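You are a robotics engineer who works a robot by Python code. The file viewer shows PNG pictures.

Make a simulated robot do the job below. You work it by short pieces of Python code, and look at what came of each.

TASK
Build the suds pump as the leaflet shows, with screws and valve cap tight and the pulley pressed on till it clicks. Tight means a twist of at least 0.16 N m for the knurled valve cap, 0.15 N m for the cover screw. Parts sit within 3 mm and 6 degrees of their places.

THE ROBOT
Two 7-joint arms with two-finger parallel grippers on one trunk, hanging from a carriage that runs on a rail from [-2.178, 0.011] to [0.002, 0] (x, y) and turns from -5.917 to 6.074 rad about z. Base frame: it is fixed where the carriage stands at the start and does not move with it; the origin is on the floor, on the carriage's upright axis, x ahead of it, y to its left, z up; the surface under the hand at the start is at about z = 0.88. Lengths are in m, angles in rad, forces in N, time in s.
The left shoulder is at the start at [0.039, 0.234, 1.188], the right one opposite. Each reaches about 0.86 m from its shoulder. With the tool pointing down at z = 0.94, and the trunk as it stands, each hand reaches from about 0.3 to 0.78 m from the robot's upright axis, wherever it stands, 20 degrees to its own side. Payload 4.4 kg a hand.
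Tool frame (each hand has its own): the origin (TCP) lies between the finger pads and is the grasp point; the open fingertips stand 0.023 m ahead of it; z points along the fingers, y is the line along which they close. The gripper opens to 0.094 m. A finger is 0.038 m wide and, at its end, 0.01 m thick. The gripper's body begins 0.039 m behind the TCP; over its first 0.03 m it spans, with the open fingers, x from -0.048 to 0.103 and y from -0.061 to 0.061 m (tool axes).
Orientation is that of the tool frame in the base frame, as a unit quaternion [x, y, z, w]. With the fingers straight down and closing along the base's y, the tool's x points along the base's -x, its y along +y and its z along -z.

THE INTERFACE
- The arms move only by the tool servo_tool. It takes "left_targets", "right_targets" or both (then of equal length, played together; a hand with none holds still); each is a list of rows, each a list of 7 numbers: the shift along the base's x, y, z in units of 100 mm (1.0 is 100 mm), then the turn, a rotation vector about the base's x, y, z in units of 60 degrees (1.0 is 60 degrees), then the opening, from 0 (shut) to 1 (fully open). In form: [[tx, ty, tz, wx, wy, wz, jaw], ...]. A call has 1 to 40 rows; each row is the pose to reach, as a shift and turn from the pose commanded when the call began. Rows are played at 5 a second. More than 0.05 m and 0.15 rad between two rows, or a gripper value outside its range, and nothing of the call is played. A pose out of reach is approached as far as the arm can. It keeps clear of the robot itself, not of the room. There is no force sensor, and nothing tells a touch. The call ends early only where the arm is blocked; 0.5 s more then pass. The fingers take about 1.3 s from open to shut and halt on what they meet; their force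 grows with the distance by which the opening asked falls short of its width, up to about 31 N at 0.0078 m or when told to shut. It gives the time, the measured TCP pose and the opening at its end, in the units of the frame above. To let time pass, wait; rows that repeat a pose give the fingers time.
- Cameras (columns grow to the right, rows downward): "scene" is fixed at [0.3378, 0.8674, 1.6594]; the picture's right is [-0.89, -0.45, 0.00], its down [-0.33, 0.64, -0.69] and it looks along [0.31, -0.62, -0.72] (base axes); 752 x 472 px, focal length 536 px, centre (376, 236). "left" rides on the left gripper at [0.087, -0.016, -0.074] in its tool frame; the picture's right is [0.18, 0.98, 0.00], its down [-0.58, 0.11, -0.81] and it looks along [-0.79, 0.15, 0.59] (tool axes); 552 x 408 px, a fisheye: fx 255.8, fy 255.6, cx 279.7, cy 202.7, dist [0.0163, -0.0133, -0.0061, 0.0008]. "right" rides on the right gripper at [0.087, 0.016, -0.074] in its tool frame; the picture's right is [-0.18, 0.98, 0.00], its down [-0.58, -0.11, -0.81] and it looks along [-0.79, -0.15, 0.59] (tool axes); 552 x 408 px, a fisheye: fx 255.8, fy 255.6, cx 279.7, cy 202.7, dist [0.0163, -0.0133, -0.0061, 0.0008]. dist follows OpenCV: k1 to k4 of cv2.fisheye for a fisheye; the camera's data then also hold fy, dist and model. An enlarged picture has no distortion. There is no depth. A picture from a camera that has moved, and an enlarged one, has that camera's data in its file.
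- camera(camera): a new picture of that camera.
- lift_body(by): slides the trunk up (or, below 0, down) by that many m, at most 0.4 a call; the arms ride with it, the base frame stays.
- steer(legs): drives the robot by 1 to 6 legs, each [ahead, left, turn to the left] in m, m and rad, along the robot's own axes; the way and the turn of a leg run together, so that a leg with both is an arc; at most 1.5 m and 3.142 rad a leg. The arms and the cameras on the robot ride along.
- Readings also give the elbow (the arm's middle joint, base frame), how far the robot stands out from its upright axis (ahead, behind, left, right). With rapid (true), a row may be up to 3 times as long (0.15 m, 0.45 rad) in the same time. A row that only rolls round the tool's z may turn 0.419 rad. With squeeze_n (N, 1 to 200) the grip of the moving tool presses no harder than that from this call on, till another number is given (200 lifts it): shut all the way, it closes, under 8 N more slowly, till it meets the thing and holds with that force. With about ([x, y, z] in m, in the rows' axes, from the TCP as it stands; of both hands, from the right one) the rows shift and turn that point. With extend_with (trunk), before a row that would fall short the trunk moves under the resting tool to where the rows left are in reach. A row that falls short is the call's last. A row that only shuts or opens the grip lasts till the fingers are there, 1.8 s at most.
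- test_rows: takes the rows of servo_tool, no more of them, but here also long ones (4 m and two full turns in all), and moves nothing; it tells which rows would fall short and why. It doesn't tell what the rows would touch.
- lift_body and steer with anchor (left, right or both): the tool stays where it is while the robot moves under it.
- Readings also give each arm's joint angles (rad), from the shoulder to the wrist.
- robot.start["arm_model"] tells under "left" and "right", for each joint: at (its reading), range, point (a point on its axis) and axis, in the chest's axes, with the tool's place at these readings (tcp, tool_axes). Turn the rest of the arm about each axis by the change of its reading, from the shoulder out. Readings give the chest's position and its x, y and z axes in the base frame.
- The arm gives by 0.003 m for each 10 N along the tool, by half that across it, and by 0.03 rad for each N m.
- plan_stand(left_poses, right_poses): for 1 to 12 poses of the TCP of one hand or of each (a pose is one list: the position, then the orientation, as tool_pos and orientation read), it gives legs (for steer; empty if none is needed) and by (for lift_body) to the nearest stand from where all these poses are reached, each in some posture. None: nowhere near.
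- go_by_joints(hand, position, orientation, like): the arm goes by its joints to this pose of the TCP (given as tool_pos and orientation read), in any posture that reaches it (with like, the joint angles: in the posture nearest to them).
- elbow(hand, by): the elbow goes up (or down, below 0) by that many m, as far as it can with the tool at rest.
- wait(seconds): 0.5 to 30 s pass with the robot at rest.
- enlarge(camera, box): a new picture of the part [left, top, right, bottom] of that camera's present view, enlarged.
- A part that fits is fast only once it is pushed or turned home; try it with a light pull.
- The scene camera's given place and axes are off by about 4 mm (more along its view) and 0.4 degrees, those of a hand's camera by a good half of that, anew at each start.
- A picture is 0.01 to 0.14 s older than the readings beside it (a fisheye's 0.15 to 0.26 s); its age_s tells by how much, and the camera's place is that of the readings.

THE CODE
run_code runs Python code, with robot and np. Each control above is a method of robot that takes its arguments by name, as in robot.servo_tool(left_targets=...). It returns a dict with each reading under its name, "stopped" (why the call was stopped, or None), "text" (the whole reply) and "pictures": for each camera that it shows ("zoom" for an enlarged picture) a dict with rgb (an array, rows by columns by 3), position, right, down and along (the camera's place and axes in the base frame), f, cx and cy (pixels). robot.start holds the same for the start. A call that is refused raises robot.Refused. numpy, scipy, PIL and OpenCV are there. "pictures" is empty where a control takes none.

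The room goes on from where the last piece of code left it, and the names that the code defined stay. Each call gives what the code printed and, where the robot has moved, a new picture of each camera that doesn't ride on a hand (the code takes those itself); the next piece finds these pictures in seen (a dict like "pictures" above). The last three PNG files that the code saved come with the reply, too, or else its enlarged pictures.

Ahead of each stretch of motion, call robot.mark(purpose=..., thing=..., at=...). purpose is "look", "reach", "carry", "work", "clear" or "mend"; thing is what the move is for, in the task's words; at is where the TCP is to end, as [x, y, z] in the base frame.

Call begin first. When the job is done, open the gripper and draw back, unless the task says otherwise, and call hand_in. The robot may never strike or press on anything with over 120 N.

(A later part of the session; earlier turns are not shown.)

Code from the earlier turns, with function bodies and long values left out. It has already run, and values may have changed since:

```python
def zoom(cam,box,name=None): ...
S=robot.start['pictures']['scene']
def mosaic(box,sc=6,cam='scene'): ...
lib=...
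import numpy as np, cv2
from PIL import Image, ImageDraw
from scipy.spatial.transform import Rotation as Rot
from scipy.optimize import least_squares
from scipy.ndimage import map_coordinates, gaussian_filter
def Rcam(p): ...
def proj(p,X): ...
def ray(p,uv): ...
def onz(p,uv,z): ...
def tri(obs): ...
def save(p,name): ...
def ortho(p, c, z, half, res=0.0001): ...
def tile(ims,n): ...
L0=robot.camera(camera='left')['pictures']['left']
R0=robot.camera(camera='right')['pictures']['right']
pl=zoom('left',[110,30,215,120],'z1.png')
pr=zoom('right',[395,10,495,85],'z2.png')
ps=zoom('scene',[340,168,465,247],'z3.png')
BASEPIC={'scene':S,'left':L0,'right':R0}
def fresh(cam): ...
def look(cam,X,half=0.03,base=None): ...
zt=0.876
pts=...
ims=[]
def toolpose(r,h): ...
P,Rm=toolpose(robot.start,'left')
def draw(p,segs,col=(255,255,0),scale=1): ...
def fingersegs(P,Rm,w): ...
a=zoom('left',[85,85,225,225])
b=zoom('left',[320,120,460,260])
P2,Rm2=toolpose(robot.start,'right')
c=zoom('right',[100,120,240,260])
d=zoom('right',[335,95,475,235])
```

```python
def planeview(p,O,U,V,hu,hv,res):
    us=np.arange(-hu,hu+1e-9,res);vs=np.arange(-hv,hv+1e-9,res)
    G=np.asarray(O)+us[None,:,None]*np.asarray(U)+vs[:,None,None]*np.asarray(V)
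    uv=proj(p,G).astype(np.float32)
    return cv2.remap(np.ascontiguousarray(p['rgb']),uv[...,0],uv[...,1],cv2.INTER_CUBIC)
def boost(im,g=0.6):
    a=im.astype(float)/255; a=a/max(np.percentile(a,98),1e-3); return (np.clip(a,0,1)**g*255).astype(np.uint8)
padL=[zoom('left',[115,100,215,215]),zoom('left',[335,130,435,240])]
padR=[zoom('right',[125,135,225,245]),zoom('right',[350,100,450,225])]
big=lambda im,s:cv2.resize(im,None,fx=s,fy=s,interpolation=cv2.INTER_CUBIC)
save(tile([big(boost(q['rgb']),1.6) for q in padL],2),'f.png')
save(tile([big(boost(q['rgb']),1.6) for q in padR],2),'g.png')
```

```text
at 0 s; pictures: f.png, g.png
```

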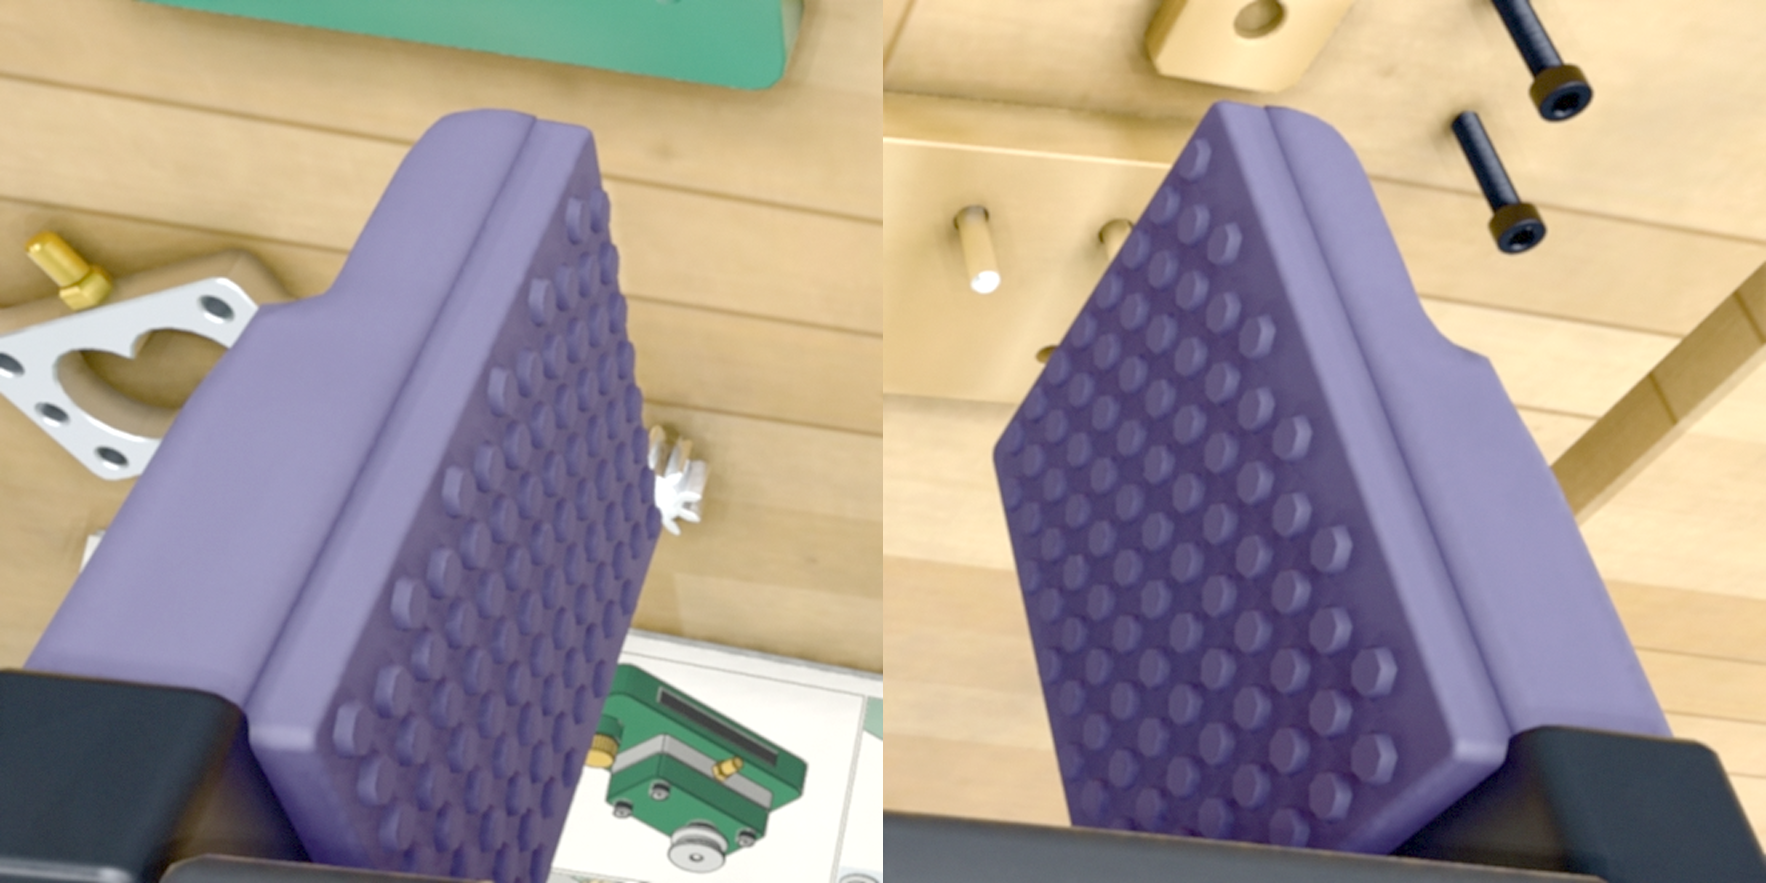

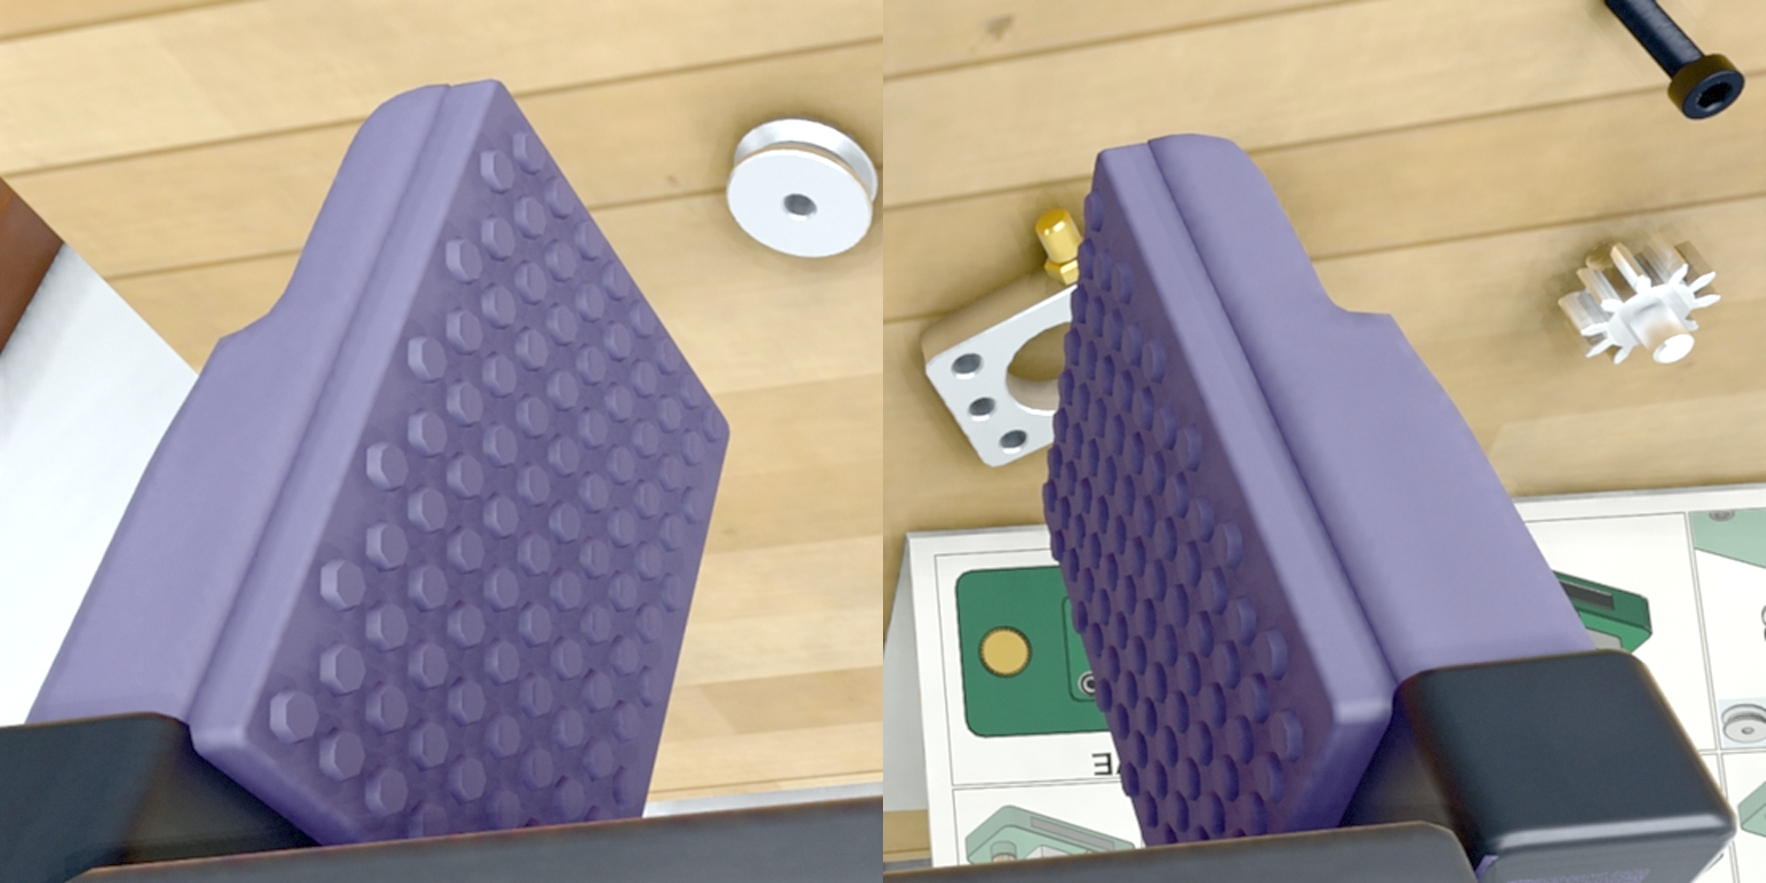

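```python
def dp(u,v,off=0): return ((u-off+0.5)/1.6-0.5,(v+0.5)/1.6-0.5)
obsP={'left':[],'right':[]}
def add(h,s,pic,off,L):
    for i,j,u,v in L: obsP[h].append((s,i,j,pic,dp(u,v,off)))
add('left',-1,padL[0],0,[(0,1,578,220),(0,3,541,302),(0,5,501,392),(0,7,457,491),(0,9,407,603),(0,11,351,728),(1,10,392,689),(2,11,375,783),(4,11,397,831),(1,8,443,571),(1,6,490,466)])
add('left',1,padL[1],883,[(0,0,1195,160),(0,2,1223,244),(0,4,1256,336),(0,6,1291,438),(0,8,1329,548),(0,10,1373,671),(1,11,1373,758),(3,11,1329,797),(5,11,1288,832),(2,0,1164,204),(4,0,1135,250),(6,0,1107,291),(8,0,1082,330),(10,0,1058,368),(12,0,1035,404),(14,0,1015,438),(2,10,1329,712),(4,10,1288,750),(6,10,1250,786),(2,8,1290,592),(4,8,1251,631),(6,8,1215,668),(8,8,1182,703),(10,8,1151,737)])
add('right',-1,padR[0],0,[(0,1,496,171),(0,3,463,261),(0,5,426,358),(0,7,386,466),(0,9,342,585),(0,11,293,716),(2,11,341,757),(4,11,386,793),(1,0,528,152),(3,0,558,197),(5,0,588,240),(7,0,616,281),(9,0,642,320),(11,0,667,357),(13,0,690,392),(15,0,712,425),(1,10,342,667),(3,10,387,707),(5,10,428,745),(7,10,468,780),(1,8,386,545),(3,8,427,587),(5,8,466,627),(7,8,502,663),(9,8,536,698),(11,8,568,731),(13,8,598,761)])
add('right',1,padR[1],883,[(0,0,1093,210),(0,2,1121,282),(0,4,1152,362),(0,6,1187,448),(0,8,1226,545),(0,10,1270,654),(1,11,1286,735),(3,11,1268,777)])
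NOM={'left':(np.array([0.087,-0.016,-0.074]),np.array([[0.184,0.983,0],[-0.580,0.1086,-0.807],[-0.793,0.148,0.5905]])),
     'right':(np.array([0.087,0.016,-0.074]),np.array([[-0.184,0.983,0],[-0.580,-0.1086,-0.807],[-0.793,-0.148,0.5905]]))}
def orthon(R): U,_,Vt=np.linalg.svd(R); return U@Vt
NOM={k:(v[0],orthon(v[1])) for k,v in NOM.items()}
def withpose(p,pos,R):
    q=dict(p); q['position']=np.array(pos); q['right'],q['down'],q['along']=R; return q
def mount(h,x): return NOM[h][0]+x[:3],NOM[h][1]@Rot.from_rotvec(x[3:6]).as_matrix()
def res(x):
    r=[]
    for k,h in enumerate(['left','right']):
        pos,R=mount(h,x[6*k:6*k+6])
        for s,i,j,pic,uv in obsP[h]:
            X=[(7.5-i)*x[12]/2+s*x[14],s*0.047,0.0205-j*x[13]]
            r+=list(proj(withpose(pic,pos,R),X)-uv)
    return np.array(r)
x0=np.zeros(15);x0[12]=0.0045;x0[13]=0.004
sol=least_squares(res,x0,loss='soft_l1',x_scale=0.001); xp=sol.x
print(xp[:6],xp[6:12],xp[12:]*1000,np.sqrt(np.mean(sol.fun**2)),np.abs(sol.fun).max())
print(np.sqrt(np.diag(np.linalg.inv(sol.jac.T@sol.jac)))*1000)
ims=[]
for k,h,pic,s in [(0,'left',padL[1],1),(1,'right',padR[0],-1)]:
    q=withpose(pic,*mount(h,xp[6*k:6*k+6]))
    im=boost(planeview(q,[0,s*0.0475,0],[1,0,0],[0,0,1],0.03,0.03,0.0001))
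    for g in (110,300,490): im[:,g]=[255,255,0]
    im[530]=[255,255,0]; ims.append(im)
save(tile(ims,2),'f.png')
```

```text
[-0.0027  0.0021  0.0004 -0.      0.0004  0.0043] [-0.0022  0.0008  0.0012  0.0023 -0.0013 -0.0009] [ 4.1994  4.1712 -0.4689] 0.5492079346256582 2.5529395009859854
[0.1209 0.2415 0.1711 1.3078 1.5824 2.3338 0.1286 0.2157 0.1702 1.2534 1.5143 2.1416 0.0118 0.0062 0.11  ]
at 0 s; pictures: f.png
```

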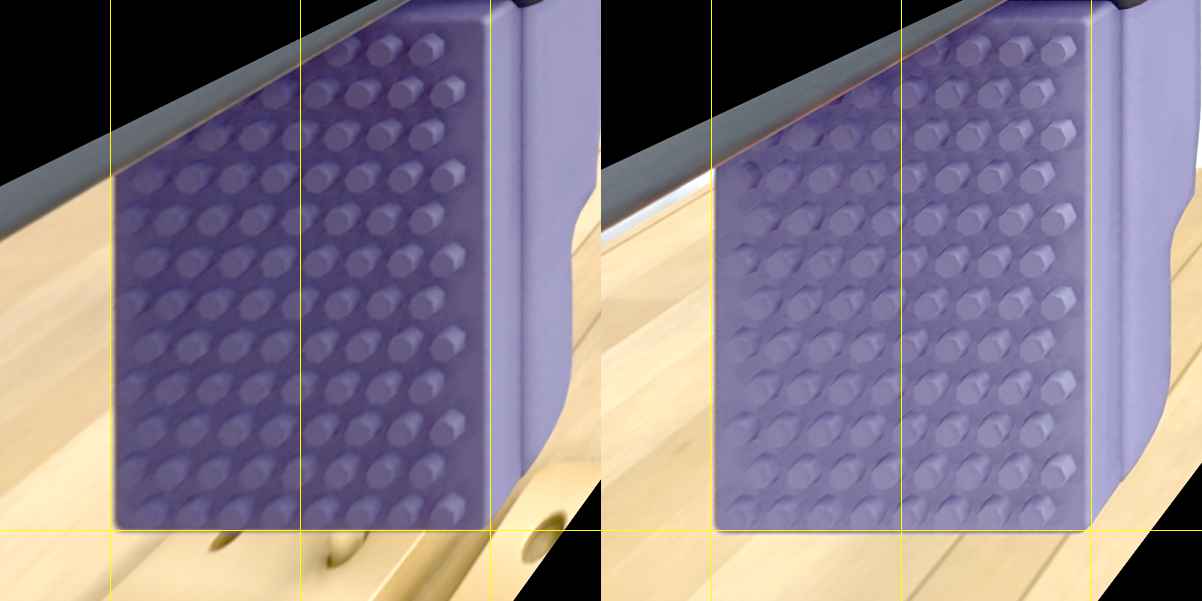

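```python
MNT={'left':mount('left',xp[:6]),'right':mount('right',xp[6:12])}
def campose(h,P,Rm): pos,R=MNT[h]; return P+Rm@pos,R@Rm.T
def tool_from_given(h,p):
    pos,R=NOM[h]; Rm=Rcam(p).T@R; return np.asarray(p['position'])-Rm@pos,Rm
AM=robot.start['arm_model']
def fk(h,q,chestP,chestR,frames=False):
    m=AM[h]; T=np.eye(4); fr=[]
    for a,pt,ax,qq in zip(m['at'],m['point'],m['axis'],q):
        ax=np.array(ax)/np.linalg.norm(ax); pt=np.array(pt)
        fr.append((T[:3,:3]@pt+T[:3,3],T[:3,:3]@ax))
        Rj=Rot.from_rotvec(ax*(qq-a)).as_matrix(); Tj=np.eye(4);Tj[:3,:3]=Rj;Tj[:3,3]=pt-Rj@pt; T=T@Tj
    Pt=T[:3,:3]@np.array(m['tcp'])+T[:3,3]; Rt=T[:3,:3]@orthon(np.array(m['tool_axes']).T)
    if frames: return chestP+chestR@Pt,chestR@Rt,[(chestP+chestR@a,chestR@b) for a,b in fr]
    return chestP+chestR@Pt,chestR@Rt
def fkr(r,h): return fk(h,r[h+'_joint angles'],np.array(r['chest position']),orthon(np.array(r['chest axes']).T))
for h,b in (('left',L0),('right',R0)):
    for nm,(P,Rm) in (('read',toolpose(robot.start,h)),('cam',tool_from_given(h,b)),('fk',fkr(robot.start,h))):
        print(h,nm,P,(Rot.from_matrix(Rm)*Rot.from_quat([0,1,0,0]).inv()).as_rotvec())
zl=look('left',[0.655,0.11,0.9],0.09); zr=look('right',[0.655,0.11,0.9],0.09); zs=look('scene',[0.655,0.11,0.9],0.06)
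def o2w(u,v): return np.array([0.655+0.06-v*0.00025,0.11+0.11-u*0.00025,0.901])
HS=[(214,146),(204,228),(218,308),(315,224),(437,220),(535,136),(549,216),(539,298)]
HL=[(239,660),(229,742),(243,823),(342,739),(464,735),(563,652),(577,733),(567,814)]
HR=[(205,1125),(196,1206),(210,1287),(310,1202),(433,1197),(531,1113),(545,1195),(536,1276)]
uvS=[proj(zs,o2w(*a)) for a in HS];uvL=[proj(zl,o2w(a[0],a[1]-481)) for a in HL];uvR=[proj(zr,o2w(a[0],a[1]-962)) for a in HR]
for nm,f in (('read',lambda h,b:toolpose(robot.start,h)),('cam',tool_from_given),('fk',lambda h,b:fkr(robot.start,h))):
    a=withpose(zl,*campose('left',*f('left',L0))); b=withpose(zr,*campose('right',*f('right',R0)))
    print(nm,[tri([(a,uvL[i]),(b,uvR[i])]) for i in (1,6)])
```

```text
left read [0.5338 0.2919 1.2256] [-0.002  0.     0.   ]
left cam [0.5319 0.292  1.2252] [-0.0006  0.0017 -0.0009]
left fk [0.5338 0.2924 1.2257] [ 0.0009  0.0013 -0.0004]
right read [ 0.599  -0.1582  1.1929] [0. 0. 0.]
right cam [ 0.601  -0.16    1.1928] [-0.0005 -0.0011 -0.0008]
right fk [ 0.6011 -0.1584  1.1934] [ 0.     -0.0014  0.0004]
read [(array([0.651 , 0.1675, 0.909 ]), [0.0007062549486645843, 0.0007062549486647779]), (array([0.6536, 0.0821, 0.9089]), [0.0007701284277172552, 0.0007701284277172973])]
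cam [(array([0.6523, 0.1671, 0.9057]), [0.0015745886104247121, 0.0015745886104246566]), (array([0.6548, 0.0811, 0.9058]), [0.001559691868812716, 0.0015596918688127646])]
fk [(array([0.6526, 0.1684, 0.9075]), [0.0007385571177565168, 0.0007385571177567527]), (array([0.6553, 0.0828, 0.9073]), [0.0007574232721094379, 0.000757423272109356])]
at 0 s; pictures: 045_zoom.png, 046_zoom.png, 047_zoom.png
```

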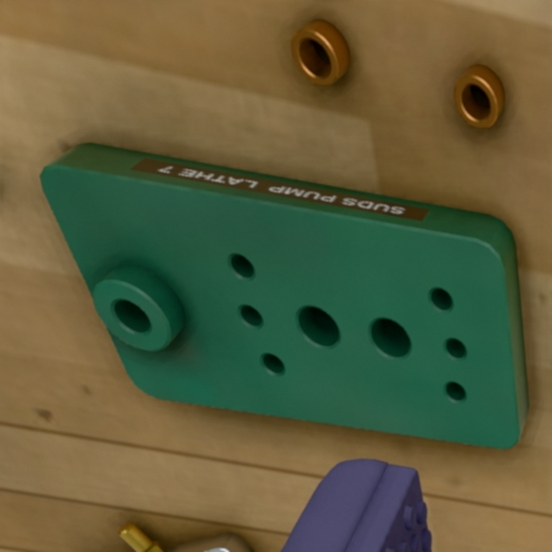

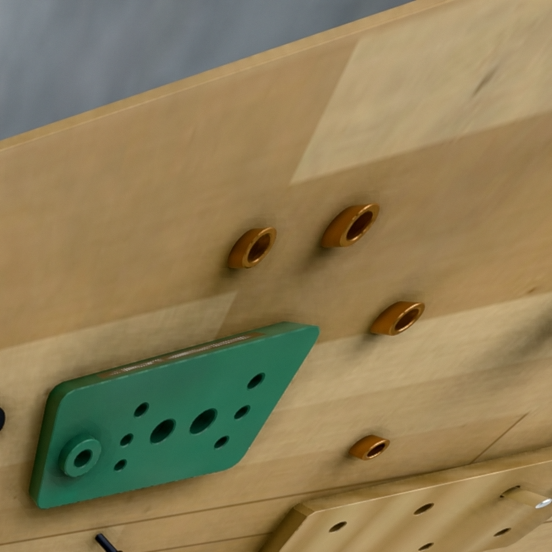

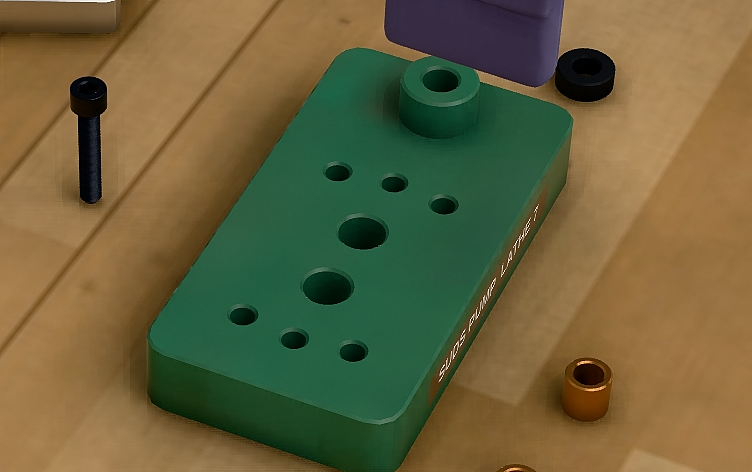

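```python
def avgpose(lst,w=None):
    w=np.ones(len(lst)) if w is None else np.array(w,float); w=w/w.sum()
    return sum(a*p for a,(p,_) in zip(w,lst)),Rot.from_matrix(np.array([R for _,R in lst])).mean(w).as_matrix()
def bestpose(r,h,b): return avgpose([toolpose(r,h),tool_from_given(h,b),fkr(r,h)],[1,1,1.5])
POSE={'left':campose('left',*bestpose(robot.start,'left',L0)),'right':campose('right',*bestpose(robot.start,'right',R0)),'scene':(S['position'].copy(),Rcam(S))}
def cal(cam,p): return withpose(p,*POSE[cam])
def lookc(cam,X,half=0.03): return cal(cam,look(cam,X,half,base=cal(cam,BASEPIC[cam])))
OBS=[{'scene':(zs,uvS[i]),'left':(zl,uvL[i]),'right':(zr,uvR[i])} for i in range(8)]
POSE0={k:(v[0].copy(),v[1].copy()) for k,v in POSE.items()}
def ba(OBS,planar=()):
    cams=['scene','left','right']; sp={'scene':(0.004,0.005),'left':(0.0006,0.002),'right':(0.0006,0.002)}
    X0=[tri([(cal(c,o[c][0]),o[c][1]) for c in o])[0] for o in OBS]
    def poses(x): return {c:(POSE0[c][0]+x[6*k:6*k+3],POSE0[c][1]@Rot.from_rotvec(x[6*k+3:6*k+6]).as_matrix()) for k,c in enumerate(cams)}
    def f(x):
        ps=poses(x); r=[]
        for k,c in enumerate(cams): r+=list(x[6*k:6*k+3]/sp[c][0])+list(x[6*k+3:6*k+6]/sp[c][1])
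        for i,o in enumerate(OBS):
            X=x[18+3*i:21+3*i]
            for c in o:
                q=withpose(o[c][0],*ps[c]); r+=list(np.cross(ray(q,o[c][1]),X-ps[c][0])/0.0003)
        for g in planar:
            z=np.array([x[20+3*i] for i in g]); r+=list((z-z.mean())/0.00005)
        return np.array(r)
    s=least_squares(f,np.r_[np.zeros(18),np.ravel(X0)],loss='soft_l1',x_scale=0.001)
    POSE.update(poses(s.x)); print(s.x[:18].reshape(3,6)*1000,np.sqrt(np.mean(s.fun**2)),np.abs(s.fun).max())
    return s.x[18:].reshape(-1,3)
Xh=ba(OBS,[range(8)]); print(Xh)
Sc=cal('scene',S)
def m1(u,v): return (170+u/5,220+v/5)
def m2(u,v): return (290+u/5,70+v/5)
F=[('rack1',m1(467,150),0.899),('rack2',m1(580,208),0.899),('rack3',m1(377,267),0.899),('rack4',m1(483,344),0.899),('rack5',m1(280,394),0.899),('blk',m1(478,707),0.892),
('b1',m1(785,239),0.897),('b2',m1(1083,210),0.897),('b3',m2(693,877),0.897),('b4',m2(753,787),0.897),('pop',m1(948,576),0.892),('cap',m1(1002,977),0.905),('seal',m2(751,532),0.89),('h1',m2(349,355),0.90),('h2',m2(308,351),0.90),('idl',m2(119,539),0.92)]
def cross(im,c=(255,255,0)):
    im=im.copy();h,w=im.shape[:2]
    im[h//2,::4]=c;im[::4,w//2]=c; return im
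FP={};ims=[]
for nm,uv,z in F:
    X=onz(Sc,uv,z); FP[nm]=(X,{})
    for cam in ['scene','left','right']:
        try:
            p=lookc(cam,X,0.05); FP[nm][1][cam]=p; ims.append(cross(ortho(p,X,z,0.02,0.0002)))
        except Exception as e: ims.append(np.zeros((201,201,3),np.uint8))
save(tile(ims,6),'f.png')
```

```text
[[-1.0528 -3.0098  0.0611  2.6104 -2.3566  1.1804]
 [ 0.1307  0.1296  0.1162 -0.0694  0.8693 -0.7032]
 [-0.1064 -0.0731 -0.1177  0.8558 -0.5342  0.1537]] 0.23664755461336703 0.7524494212049595
[[0.6726 0.1655 0.9067]
 [0.6525 0.1678 0.9067]
 [0.6326 0.1643 0.9067]
 [0.6534 0.14   0.9067]
 [0.6546 0.1097 0.9067]
 [0.6752 0.0855 0.9067]
 [0.6552 0.082  0.9067]
 [0.6352 0.0843 0.9067]]
at 0 s; pictures: f.png
```

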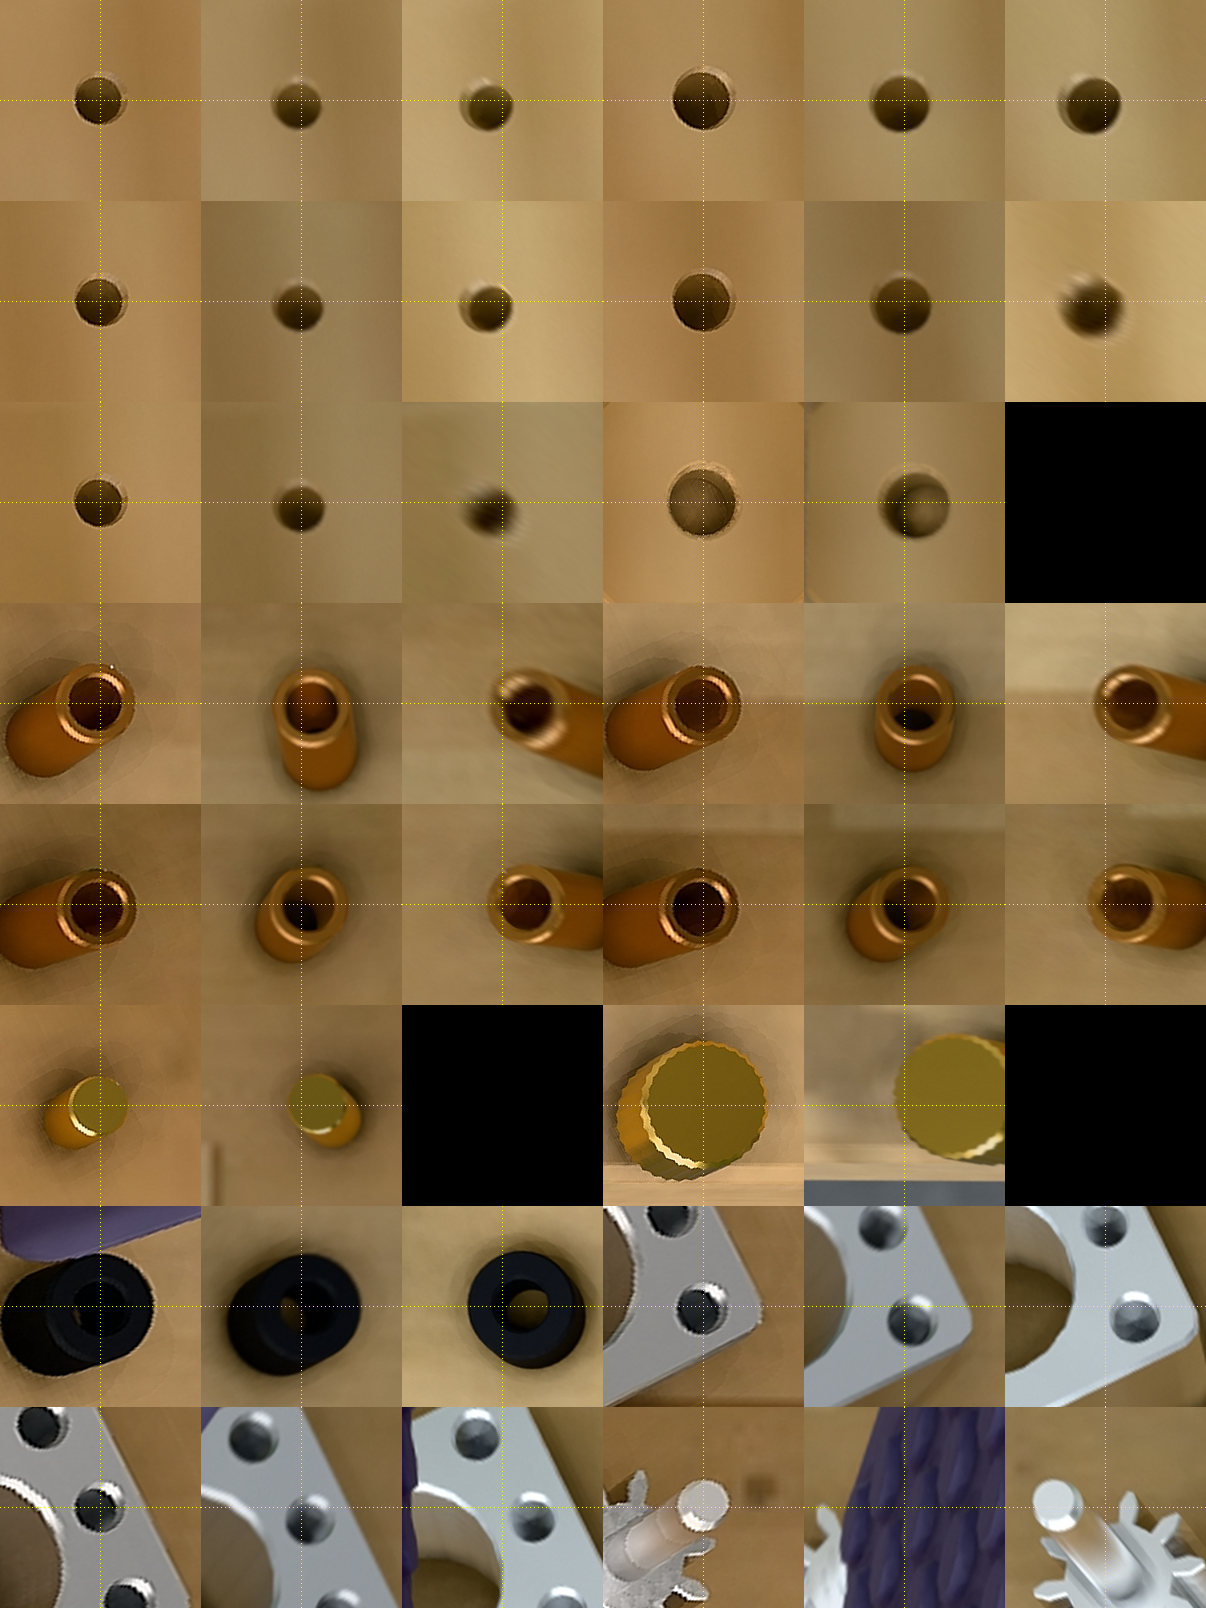

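```python
picks={ # absolute pixel in contact sheet: scene,left,right
'rack1':[(101,99),(298,104),(486,105)],'rack2':[(704,98),(901,102),(1089,104)],'rack3':[(101,300),(299,305),(486,307)],'rack4':[(704,300),(902,304),(1092,305)],
'rack5':[(101,501),(300,506),None],'blk':[(705,499),(912,502),None],'b1':[(95,703),(311,707),(530,708)],'b2':[(702,705),(916,703),(1134,704)],
'b3':[(97,907),(310,905),(527,904)],'b4':[(699,907),(912,904),(1127,903)],'pop':[(99,1105),(317,1102),None],'cap':[(706,1102),(955,1095),None],
'seal':[(102,1307),(308,1307),(522,1303)],'h1':[(703,1309),(913,1320),(1135,1316)],'h2':[(100,1508),(310,1519),(530,1516)],'idl':[(703,1503),None,(1057,1502)]}
OBS2=list(OBS);names=[]
for nm,uv,z in F:
    X,pp=FP[nm];o={}
    for cam,q in zip(['scene','left','right'],picks[nm]):
        if q is None: continue
        u,v=q[0]%201,q[1]%201
        W=np.array([X[0]+0.02-v*0.0002,X[1]+0.02-u*0.0002,z]); o[cam]=(pp[cam],proj(pp[cam],W))
    OBS2.append(o);names.append(nm)
ix=lambda *a:[8+names.index(n) for n in a]
XX=ba(OBS2,[range(8),ix('rack1','rack2','rack3','rack4','rack5'),ix('b1','b2','b3','b4'),ix('h1','h2')])
print(XX[:8]); 
for n,X in zip(names,XX[8:]): print(n,X)
PX=dict(zip(names,XX[8:]))
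```

```text
[[ 1.4087 -2.6089 -4.147   5.3726 -3.6087  1.2307]
 [-0.0332  0.1628  0.2671 -1.0893  1.5469 -1.785 ]
 [ 0.0033 -0.1097 -0.1878  0.5622 -0.3429  1.067 ]] 0.26281604449956036 1.0745138349842607
[[0.6732 0.1659 0.9062]
 [0.6531 0.1682 0.9062]
 [0.6332 0.1647 0.9062]
 [0.6541 0.1403 0.9062]
 [0.6552 0.1101 0.9062]
 [0.6759 0.0858 0.9062]
 [0.6559 0.0823 0.9062]
 [0.6358 0.0847 0.9062]]
rack1 [0.8399 0.3438 0.9003]
rack2 [0.7853 0.3488 0.9003]
rack3 [0.8353 0.4068 0.9003]
rack4 [0.7802 0.4186 0.9003]
rack5 [0.8306 0.4696 0.9003]
blk [0.7007 0.5373 0.892 ]
b1 [0.7125 0.3232 0.8935]
b2 [0.6195 0.2586 0.8935]
b3 [0.5653 0.1831 0.8935]
b4 [0.5633 0.1266 0.8935]
pop [0.5899 0.423  0.889 ]
cap [0.5071 0.5436 0.897 ]
seal [ 0.6274 -0.0301  0.8869]
h1 [ 0.8437 -0.0547  0.8951]
h2 [ 0.8629 -0.0483  0.8951]
idl [0.8503 0.1411 0.9245]
at 0 s; pictures: none, as the robot has not moved
```

```python
def hp(im,s1=1.5,s2=12):
    g=im.astype(np.float32).mean(2); return gaussian_filter(g,s1)-gaussian_filter(g,s2)
def ncc(a,b): a=a-a.mean();b=b-b.mean(); return float((a*b).sum()/np.sqrt((a*a).sum()*(b*b).sum()))
Sc=cal('scene',S)
for uv,cam in [(m1(760,580),'left'),(m1(985,680),'left'),(m1(560,490),'left'),(m1(180,315),'left'),(m2(840,868),'left'),(m2(840,868),'right'),(m2(545,470),'right'),(m2(230,188),'right')]:
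    X=onz(Sc,uv,0.879); a=lookc('scene',X,0.05); b=lookc(cam,X,0.06)
    zs_=np.arange(0.872,0.886,0.0002); sc=[ncc(hp(ortho(a,X,z,0.025,0.0003)),hp(ortho(b,X,z,0.025,0.0003))) for z in zs_]
    print(X,cam,round(zs_[int(np.argmax(sc))],4),round(max(sc),2))
def side(p,X,z0,z1,hw,res=0.0001,grid=True):
    d=np.asarray(X[:2])-p['position'][:2]; d/=np.linalg.norm(d); U=np.array([d[1],-d[0],0])
    im=planeview(p,[X[0],X[1],(z0+z1)/2],U,[0,0,-1],hw,(z1-z0)/2,res).copy()
    if grid:
        I=Image.fromarray(im);D=ImageDraw.Draw(I)
        for z in np.arange(np.ceil(z0/0.005)*0.005,z1,0.005):
            y=(z1-z)/res; D.line([(0,y),(12,y)],fill=(255,255,0)); D.text((14,y-5),'%d'%round(z*1000),fill=(255,255,0))
            for x in range(0,im.shape[1],10): D.point((x,y),fill=(255,255,0))
        for y in range(0,im.shape[0],6): D.point((hw/res,y),fill=(0,255,255))
        im=np.array(I)
    return im
zt=0.8785
PX['spring']=onz(Sc,m1(118,278),zt); PX['s2']=onz(Sc,m1(247,908),zt); PX['drive']=onz(Sc,m1(854,341),0.958)
ims=[side(lookc('scene',PX[n],0.03),PX[n],0.865,0.915,0.018) for n in ['pop','spring','cap','b2']]
save(tile(ims,4),'f.png')
```

```text
[0.6493 0.4477 0.879 ] left 0.8782 0.97
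[0.5629 0.4473 0.879 ] left 0.8782 0.87
[0.7308 0.4477 0.879 ] left 0.8784 0.95
[0.9    0.4462 0.879 ] left 0.8784 0.52
[0.5202 0.1383 0.879 ] left 0.8782 0.34
[0.5202 0.1383 0.879 ] right 0.8784 0.97
[ 0.7323 -0.0369  0.879 ] right 0.8782 0.64
[ 0.9795 -0.1748  0.879 ] right 0.8782 0.96
at 0 s; pictures: f.png
```

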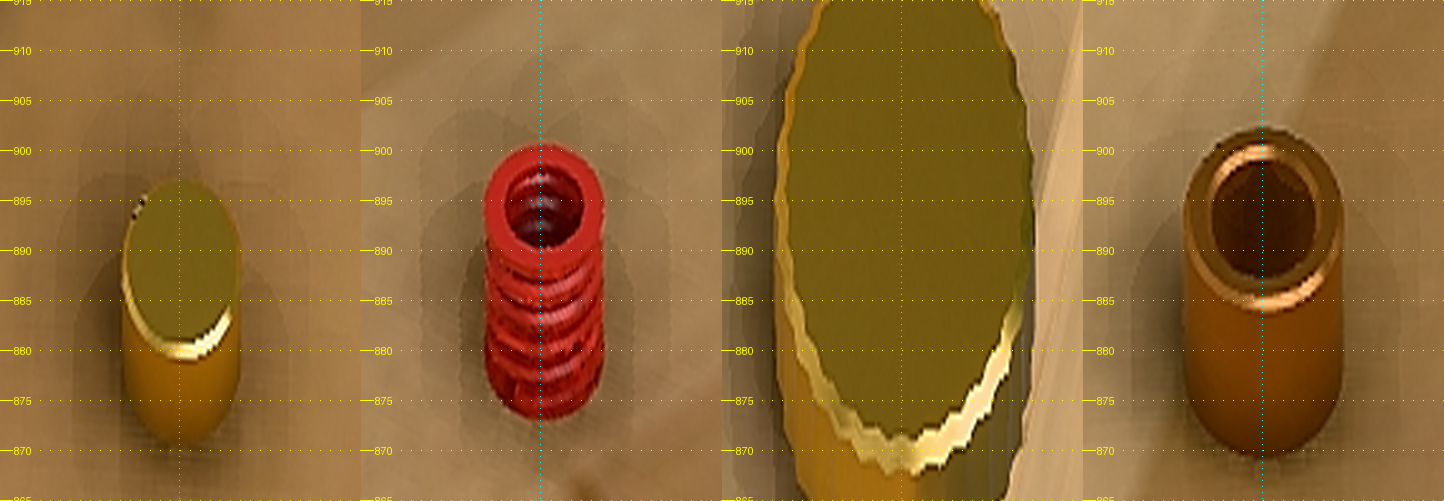

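```python
zt=0.8783
ims=[side(lookc(c,PX['cap'],0.04),PX['cap'],0.84,0.935,0.02,0.00015) for c in ['scene','left']]
PX['s2']=onz(Sc,m1(247,906),zt)
ims+=[side(lookc(c,PX['s2']+[0,0,0.03],0.05),PX['s2'],0.86,0.955,0.02,0.00015) for c in ['scene','left']]
ims+=[side(lookc(c,PX['idl']-[0,0,0.02],0.05),PX['idl'],0.85,0.945,0.02,0.00015) for c in ['scene','right']]
save(tile(ims,6),'f.png')
X,e=tri([(Sc,m1(854,341)),(cal('left',L0),(330,101))]);print(X,e); PX['drive']=X
ims=[side(lookc(c,PX['drive']-[0,0,0.04],0.07),PX['drive'],0.85,0.985,0.025,0.00015) for c in ['scene','left']]
Xb=np.array([0.6575,0.037,0.92])
ims+=[side(lookc(c,Xb,0.05),Xb,0.88,0.96,0.025,0.00015) for c in ['scene','left','right']]
save(tile(ims,5),'g.png')
```

```text
[0.6382 0.394  0.9543] [0.0013239929342679666, 0.0013239929342680782]
at 0 s; pictures: f.png, g.png
```

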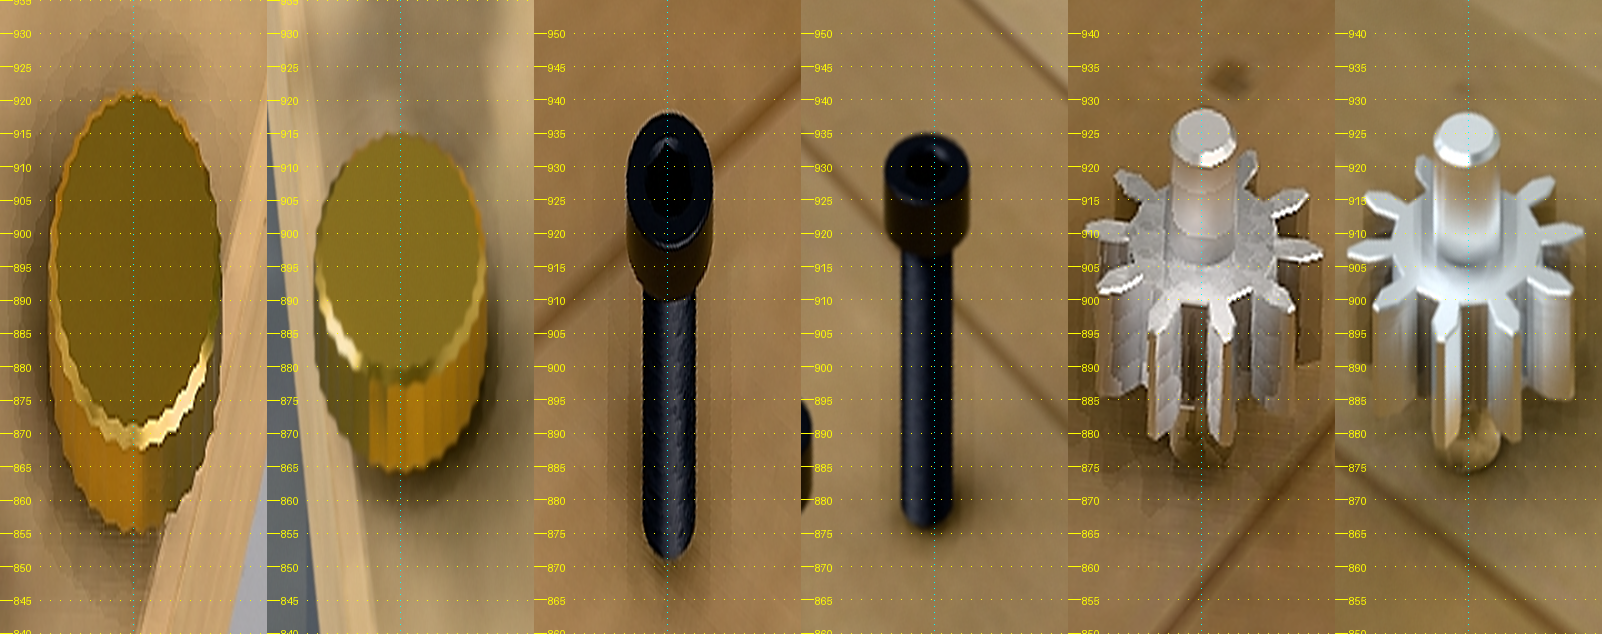

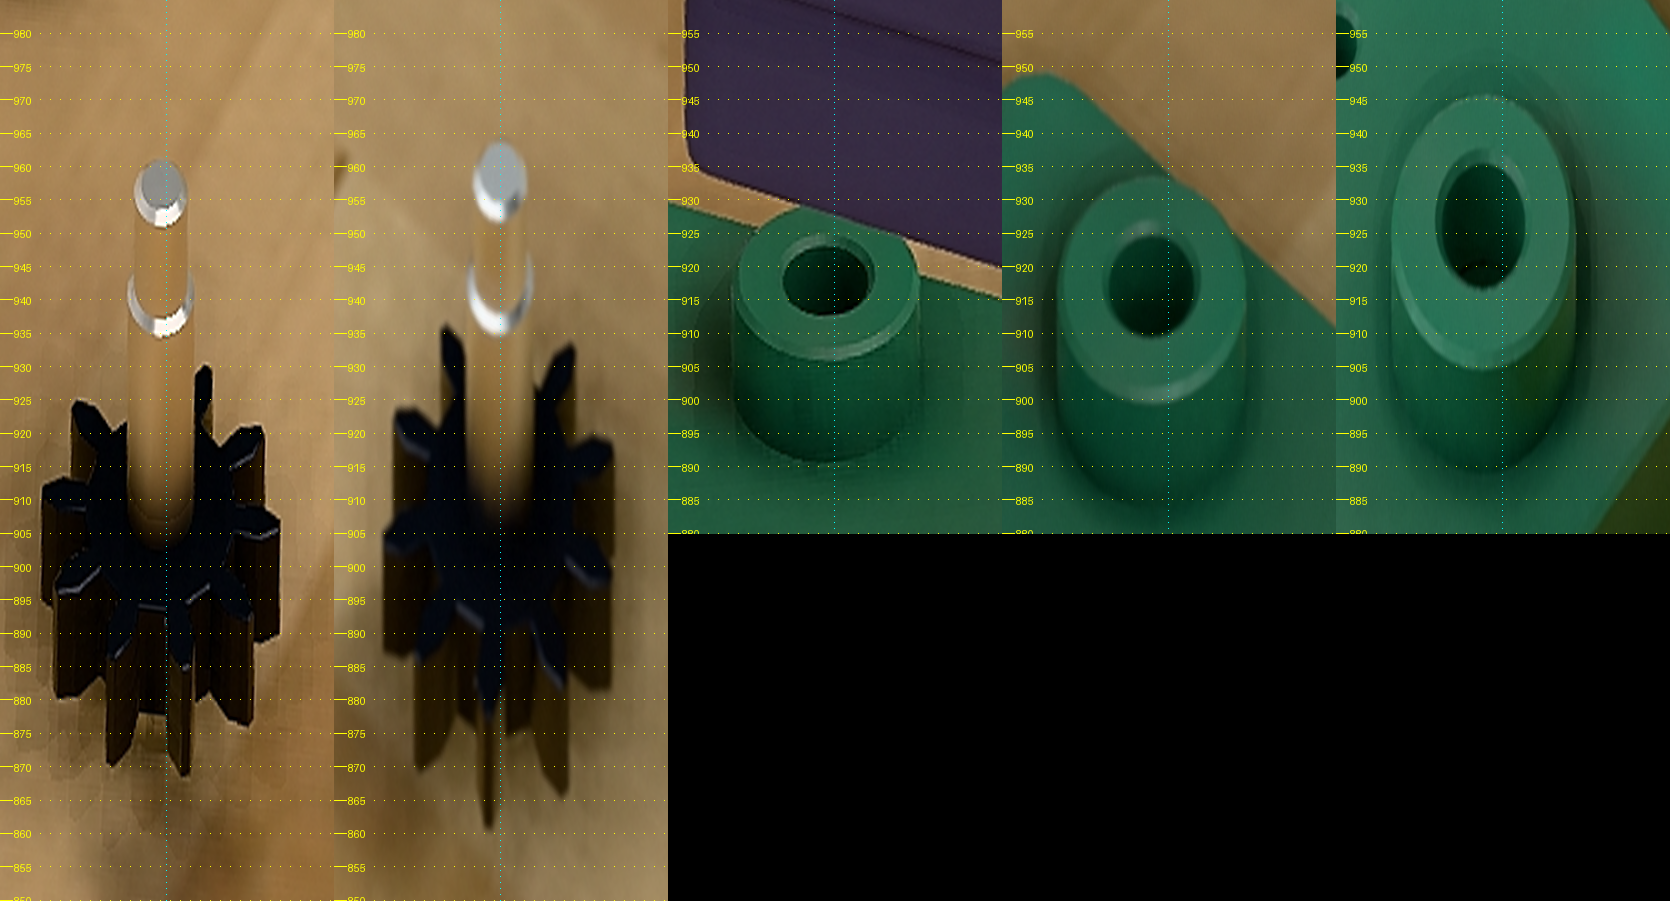

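```python
lib2=r'''
from scipy.spatial import ConvexHull
TH=np.linspace(0,2*np.pi,90,endpoint=False)
def circ(r,h,c=(0,0),n=None):
    t=TH if n is None else np.linspace(0,2*np.pi,n,endpoint=False)
    return np.stack([c[0]+r*np.cos(t),c[1]+r*np.sin(t),np.full(len(t),h)],-1)
def cyl(r,h0,h1,c0=0.0007,c1=0.0007,c=(0,0)):
    return np.concatenate([circ(r-c0,h0,c),circ(r,h0+c0,c),circ(r,h1-c1,c),circ(r-c1,h1,c)])
def samples(p,model,T,step=4,occl=()):
    # model: dict hulls=[pts], curves=[closed pts]; returns model pts and image normals
    R,t=T; out=[]; H=[]
    for hpts in model.get('hulls',[]):
        uv=proj(p,hpts@R.T+t); h=ConvexHull(uv); H.append((h,uv,hpts))
    O=[ConvexHull(proj(p,o)) for o in occl]
    def inside(h,q,m): return (q@h.equations[:,:2].T+h.equations[:,2]).max(1)<m
    def seg(X,uv,closed=True):
        n=len(X); a=np.arange(n if closed else n-1); b=(a+1)%n
        L=np.linalg.norm(uv[b]-uv[a],axis=1); cs=np.r_[0,np.cumsum(L)]
        s=np.arange(step/2,cs[-1],step); k=np.searchsorted(cs,s)-1; f=((s-cs[k])/np.maximum(L[k],1e-9))[:,None]
        Xs=X[a[k]]*(1-f)+X[b[k]]*f; d=uv[b[k]]-uv[a[k]]; d/=np.linalg.norm(d,axis=1,keepdims=True)+1e-12
        return Xs,np.stack([d[:,1],-d[:,0]],-1)
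    for i,(h,uv,hpts) in enumerate(H):
        X,N=seg(hpts[h.vertices],uv[h.vertices]); q=proj(p,X@R.T+t); ok=np.ones(len(X),bool)
        for j,(h2,_,_) in enumerate(H):
            if j!=i: ok&=~inside(h2,q,0.5)
        out.append((X[ok],N[ok]))
    for c in model.get('curves',[]): out.append(seg(c,proj(p,c@R.T+t)))
    for c in model.get('lines',[]): out.append(seg(c,proj(p,c@R.T+t),False))
    X=np.concatenate([o[0] for o in out]);N=np.concatenate([o[1] for o in out]); q=proj(p,X@R.T+t)
    hh,ww=p['rgb'].shape[:2]; ok=(q[:,0]>3)&(q[:,0]<ww-4)&(q[:,1]>3)&(q[:,1]<hh-4)
    for h in O: ok&=~inside(h,q,2.0)
    return X[ok],N[ok]
def feat(p):
    if '_f' not in p: p['_f']=[gaussian_filter(np.sqrt(p['rgb'][...,k].astype(np.float32)+4),0.8) for k in range(3)]
    return p['_f']
def profile(p,q,N,rng):
    s=np.arange(-rng-1,rng+1.01,0.5); G=q[:,None,:]+s[None,:,None]*N[:,None,:]
    Tn=np.stack([-N[:,1],N[:,0]],-1)[:,None,:]
    v=0
    for o in (-1.2,0,1.2):
        Go=G+o*Tn; v=v+np.stack([map_coordinates(f,[Go[...,1],Go[...,0]],order=1,mode='nearest') for f in feat(p)],-1)/3
    g=np.linalg.norm(v[:,2:]-v[:,:-2],axis=-1); return s[1:-1],g
def efit(items,x0,sig,rngs=(8,5,3,2,2),gmin=0.06,verbose=True):
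    # items(x) -> list of (pic,model,(R,t),occl)
    x0=np.array(x0,float); x=x0.copy(); sig=np.array(sig,float)
    for rng in rngs:
        D=[]
        for p,m,T,oc in items(x):
            X,N=samples(p,m,T,occl=oc); q=proj(p,X@T[0].T+T[1])
            if len(X)==0: D.append((X,N,q,np.zeros(0))); continue
            s,g=profile(p,q,N,rng); gs=g*np.exp(-0.5*(s/(rng*1.0))**2); k=np.clip(gs.argmax(1),1,len(s)-2); i=np.arange(len(k))
            a,b,c=g[i,k-1],g[i,k],g[i,k+1]; ok=(b>=a)&(b>=c)&(b>gmin)
            d=s[k]+0.25*np.clip((a-c)/np.minimum(a-2*b+c,-1e-9),-2,2)
            D.append((X[ok],N[ok],(q+d[:,None]*N)[ok],np.minimum(b[ok]/0.3,1)**0.5))
        def f(y):
            r=[(y-x0)/sig]
            for (p,m,T,oc),(X,N,q,w) in zip(items(y),D):
                e=((proj(p,X@T[0].T+T[1])-q)*N).sum(1); c=max(0.6,rng/4)
                r.append(0.5*w*np.sign(e)*np.sqrt(c*c*np.log1p((e/c)**2))/0.7)
            return np.concatenate(r)
        so=least_squares(f,x,x_scale=sig,diff_step=None); x=so.x
    if verbose:
        e=np.concatenate([((proj(p,X@T[0].T+T[1])-q)*N).sum(1) for (p,m,T,oc),(X,N,q,w) in zip(items(x),D)])
        print('  n',len(e),'med|e| %.2f'%np.median(np.abs(e)),'sd',np.round(np.sqrt(np.diag(np.linalg.inv(so.jac.T@so.jac)))*1000,2))
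    return x
def overlay(its,size=400,pad=25,g=0.7,crop=True):
    # its: list of items sharing one picture
    p=its[0][0]; Q=[]
    for _,m,T,oc in its:
        X,N=samples(p,m,T,step=3,occl=oc); Q.append(proj(p,X@T[0].T+T[1]))
    A=np.concatenate(Q); lo=A.min(0)-pad;hi=A.max(0)+pad
    if not crop: lo=np.zeros(2);hi=np.array(p['rgb'].shape[1::-1],float)
    c=(lo+hi)/2; s=size/max(hi-lo)
    M=np.array([[s,0,size/2-s*c[0]],[0,s,size/2-s*c[1]]])
    im=cv2.warpAffine(((p['rgb']/255.)**g*255).astype(np.uint8),M,(size,size),flags=cv2.INTER_CUBIC)
    cols=[(255,255,0),(0,255,255),(255,0,255),(255,255,255)]
    for k,q in enumerate(Q):
        for u,v in q@M[:,:2].T+M[:,2]:
            u=int(round(u));v=int(round(v))
            if 0<=u<size and 0<=v<size: im[v,u]=cols[k%4]
    return im
'''
exec(lib2); open('lib2.py','w').write(lib2)
I3=np.eye(3)
MOD={'pop':dict(hulls=[cyl(0.006,0,0.011,0.0007,0.0006)]),
 'spring':dict(hulls=[cyl(0.006,0,0.016,0.0003,0.0002)]),
 'bush':dict(hulls=[cyl(0.008,0,0.015,0.0007,0.0002)]),
 'cap':dict(hulls=[cyl(0.0129,0.005,0.019,0.0003,0.0008)]),
 'screw':dict(hulls=[cyl(0.004,0,0.042,0.0008,0),cyl(0.0065,0.042,0.050,0.0001,0.0005)]),
 'seal':dict(hulls=[cyl(0.011,0,0.0085,0.0005,0.0005)])}
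for k,uv in [('s1',m1(177,666)),('s3',m1(400,916)),('s4',m2(338,639))]: PX[k]=onz(Sc,uv,zt)
ims=[]
for n,m,cams in [('pop','pop','sl'),('spring','spring','sl'),('cap','cap','sl'),('b1','bush','sl'),('b2','bush','sl'),('b3','bush','sl'),('b4','bush','sl'),('s1','screw','sl'),('s2','screw','sl'),('s3','screw','sl'),('s4','screw','sr'),('seal','seal','sr')]:
    X=np.r_[PX[n][:2],zt]; ps=[lookc({'s':'scene','l':'left','r':'right'}[c],X+[0,0,0.02 if m=='screw' else 0.008],0.05) for c in cams]
    it=lambda x:[(p,MOD[m],(I3,x),()) for p in ps]
    x=efit(it,X,[0.003,0.003,0.002]); print(n,x); PX[n]=x
    ims+=[overlay([i],200,10) for i in it(x)]
save(tile(ims,8),'f.png')
```

```text
n 56 med|e| 0.30 sd [0.09 0.09 0.2 ]
pop [0.5899 0.4231 0.8783]
  n 54 med|e| 0.32 sd [0.21 0.12 0.24]
spring [0.933  0.4418 0.8783]
  n 83 med|e| 0.33 sd [0.06 0.08 0.15]
cap [0.5069 0.5434 0.8785]
  n 79 med|e| 0.23 sd [0.12 0.07 0.2 ]
b1 [0.7125 0.3232 0.8784]
  n 101 med|e| 0.20 sd [0.1  0.06 0.22]
b2 [0.6194 0.2589 0.8786]
  n 86 med|e| 0.23 sd [0.1  0.12 0.3 ]
b3 [0.5652 0.1833 0.8784]
  n 79 med|e| 0.30 sd [0.12 0.18 0.37]
b4 [0.5633 0.1268 0.8784]
  n 106 med|e| 0.22 sd [0.11 0.07 0.21]
s1 [0.8046 0.5645 0.8786]
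  n 110 med|e| 0.20 sd [0.06 0.05 0.14]
s2 [0.7284 0.6228 0.8805]
  n 128 med|e| 0.20 sd [0.05 0.05 0.11]
s3 [0.6847 0.6038 0.8804]
  n 94 med|e| 0.18 sd [0.07 0.08 0.17]
s4 [0.7624 0.1093 0.8785]
  n 99 med|e| 0.27 sd [0.07 0.07 0.13]
seal [ 0.6273 -0.0299  0.8785]
at 0 s; pictures: f.png
```

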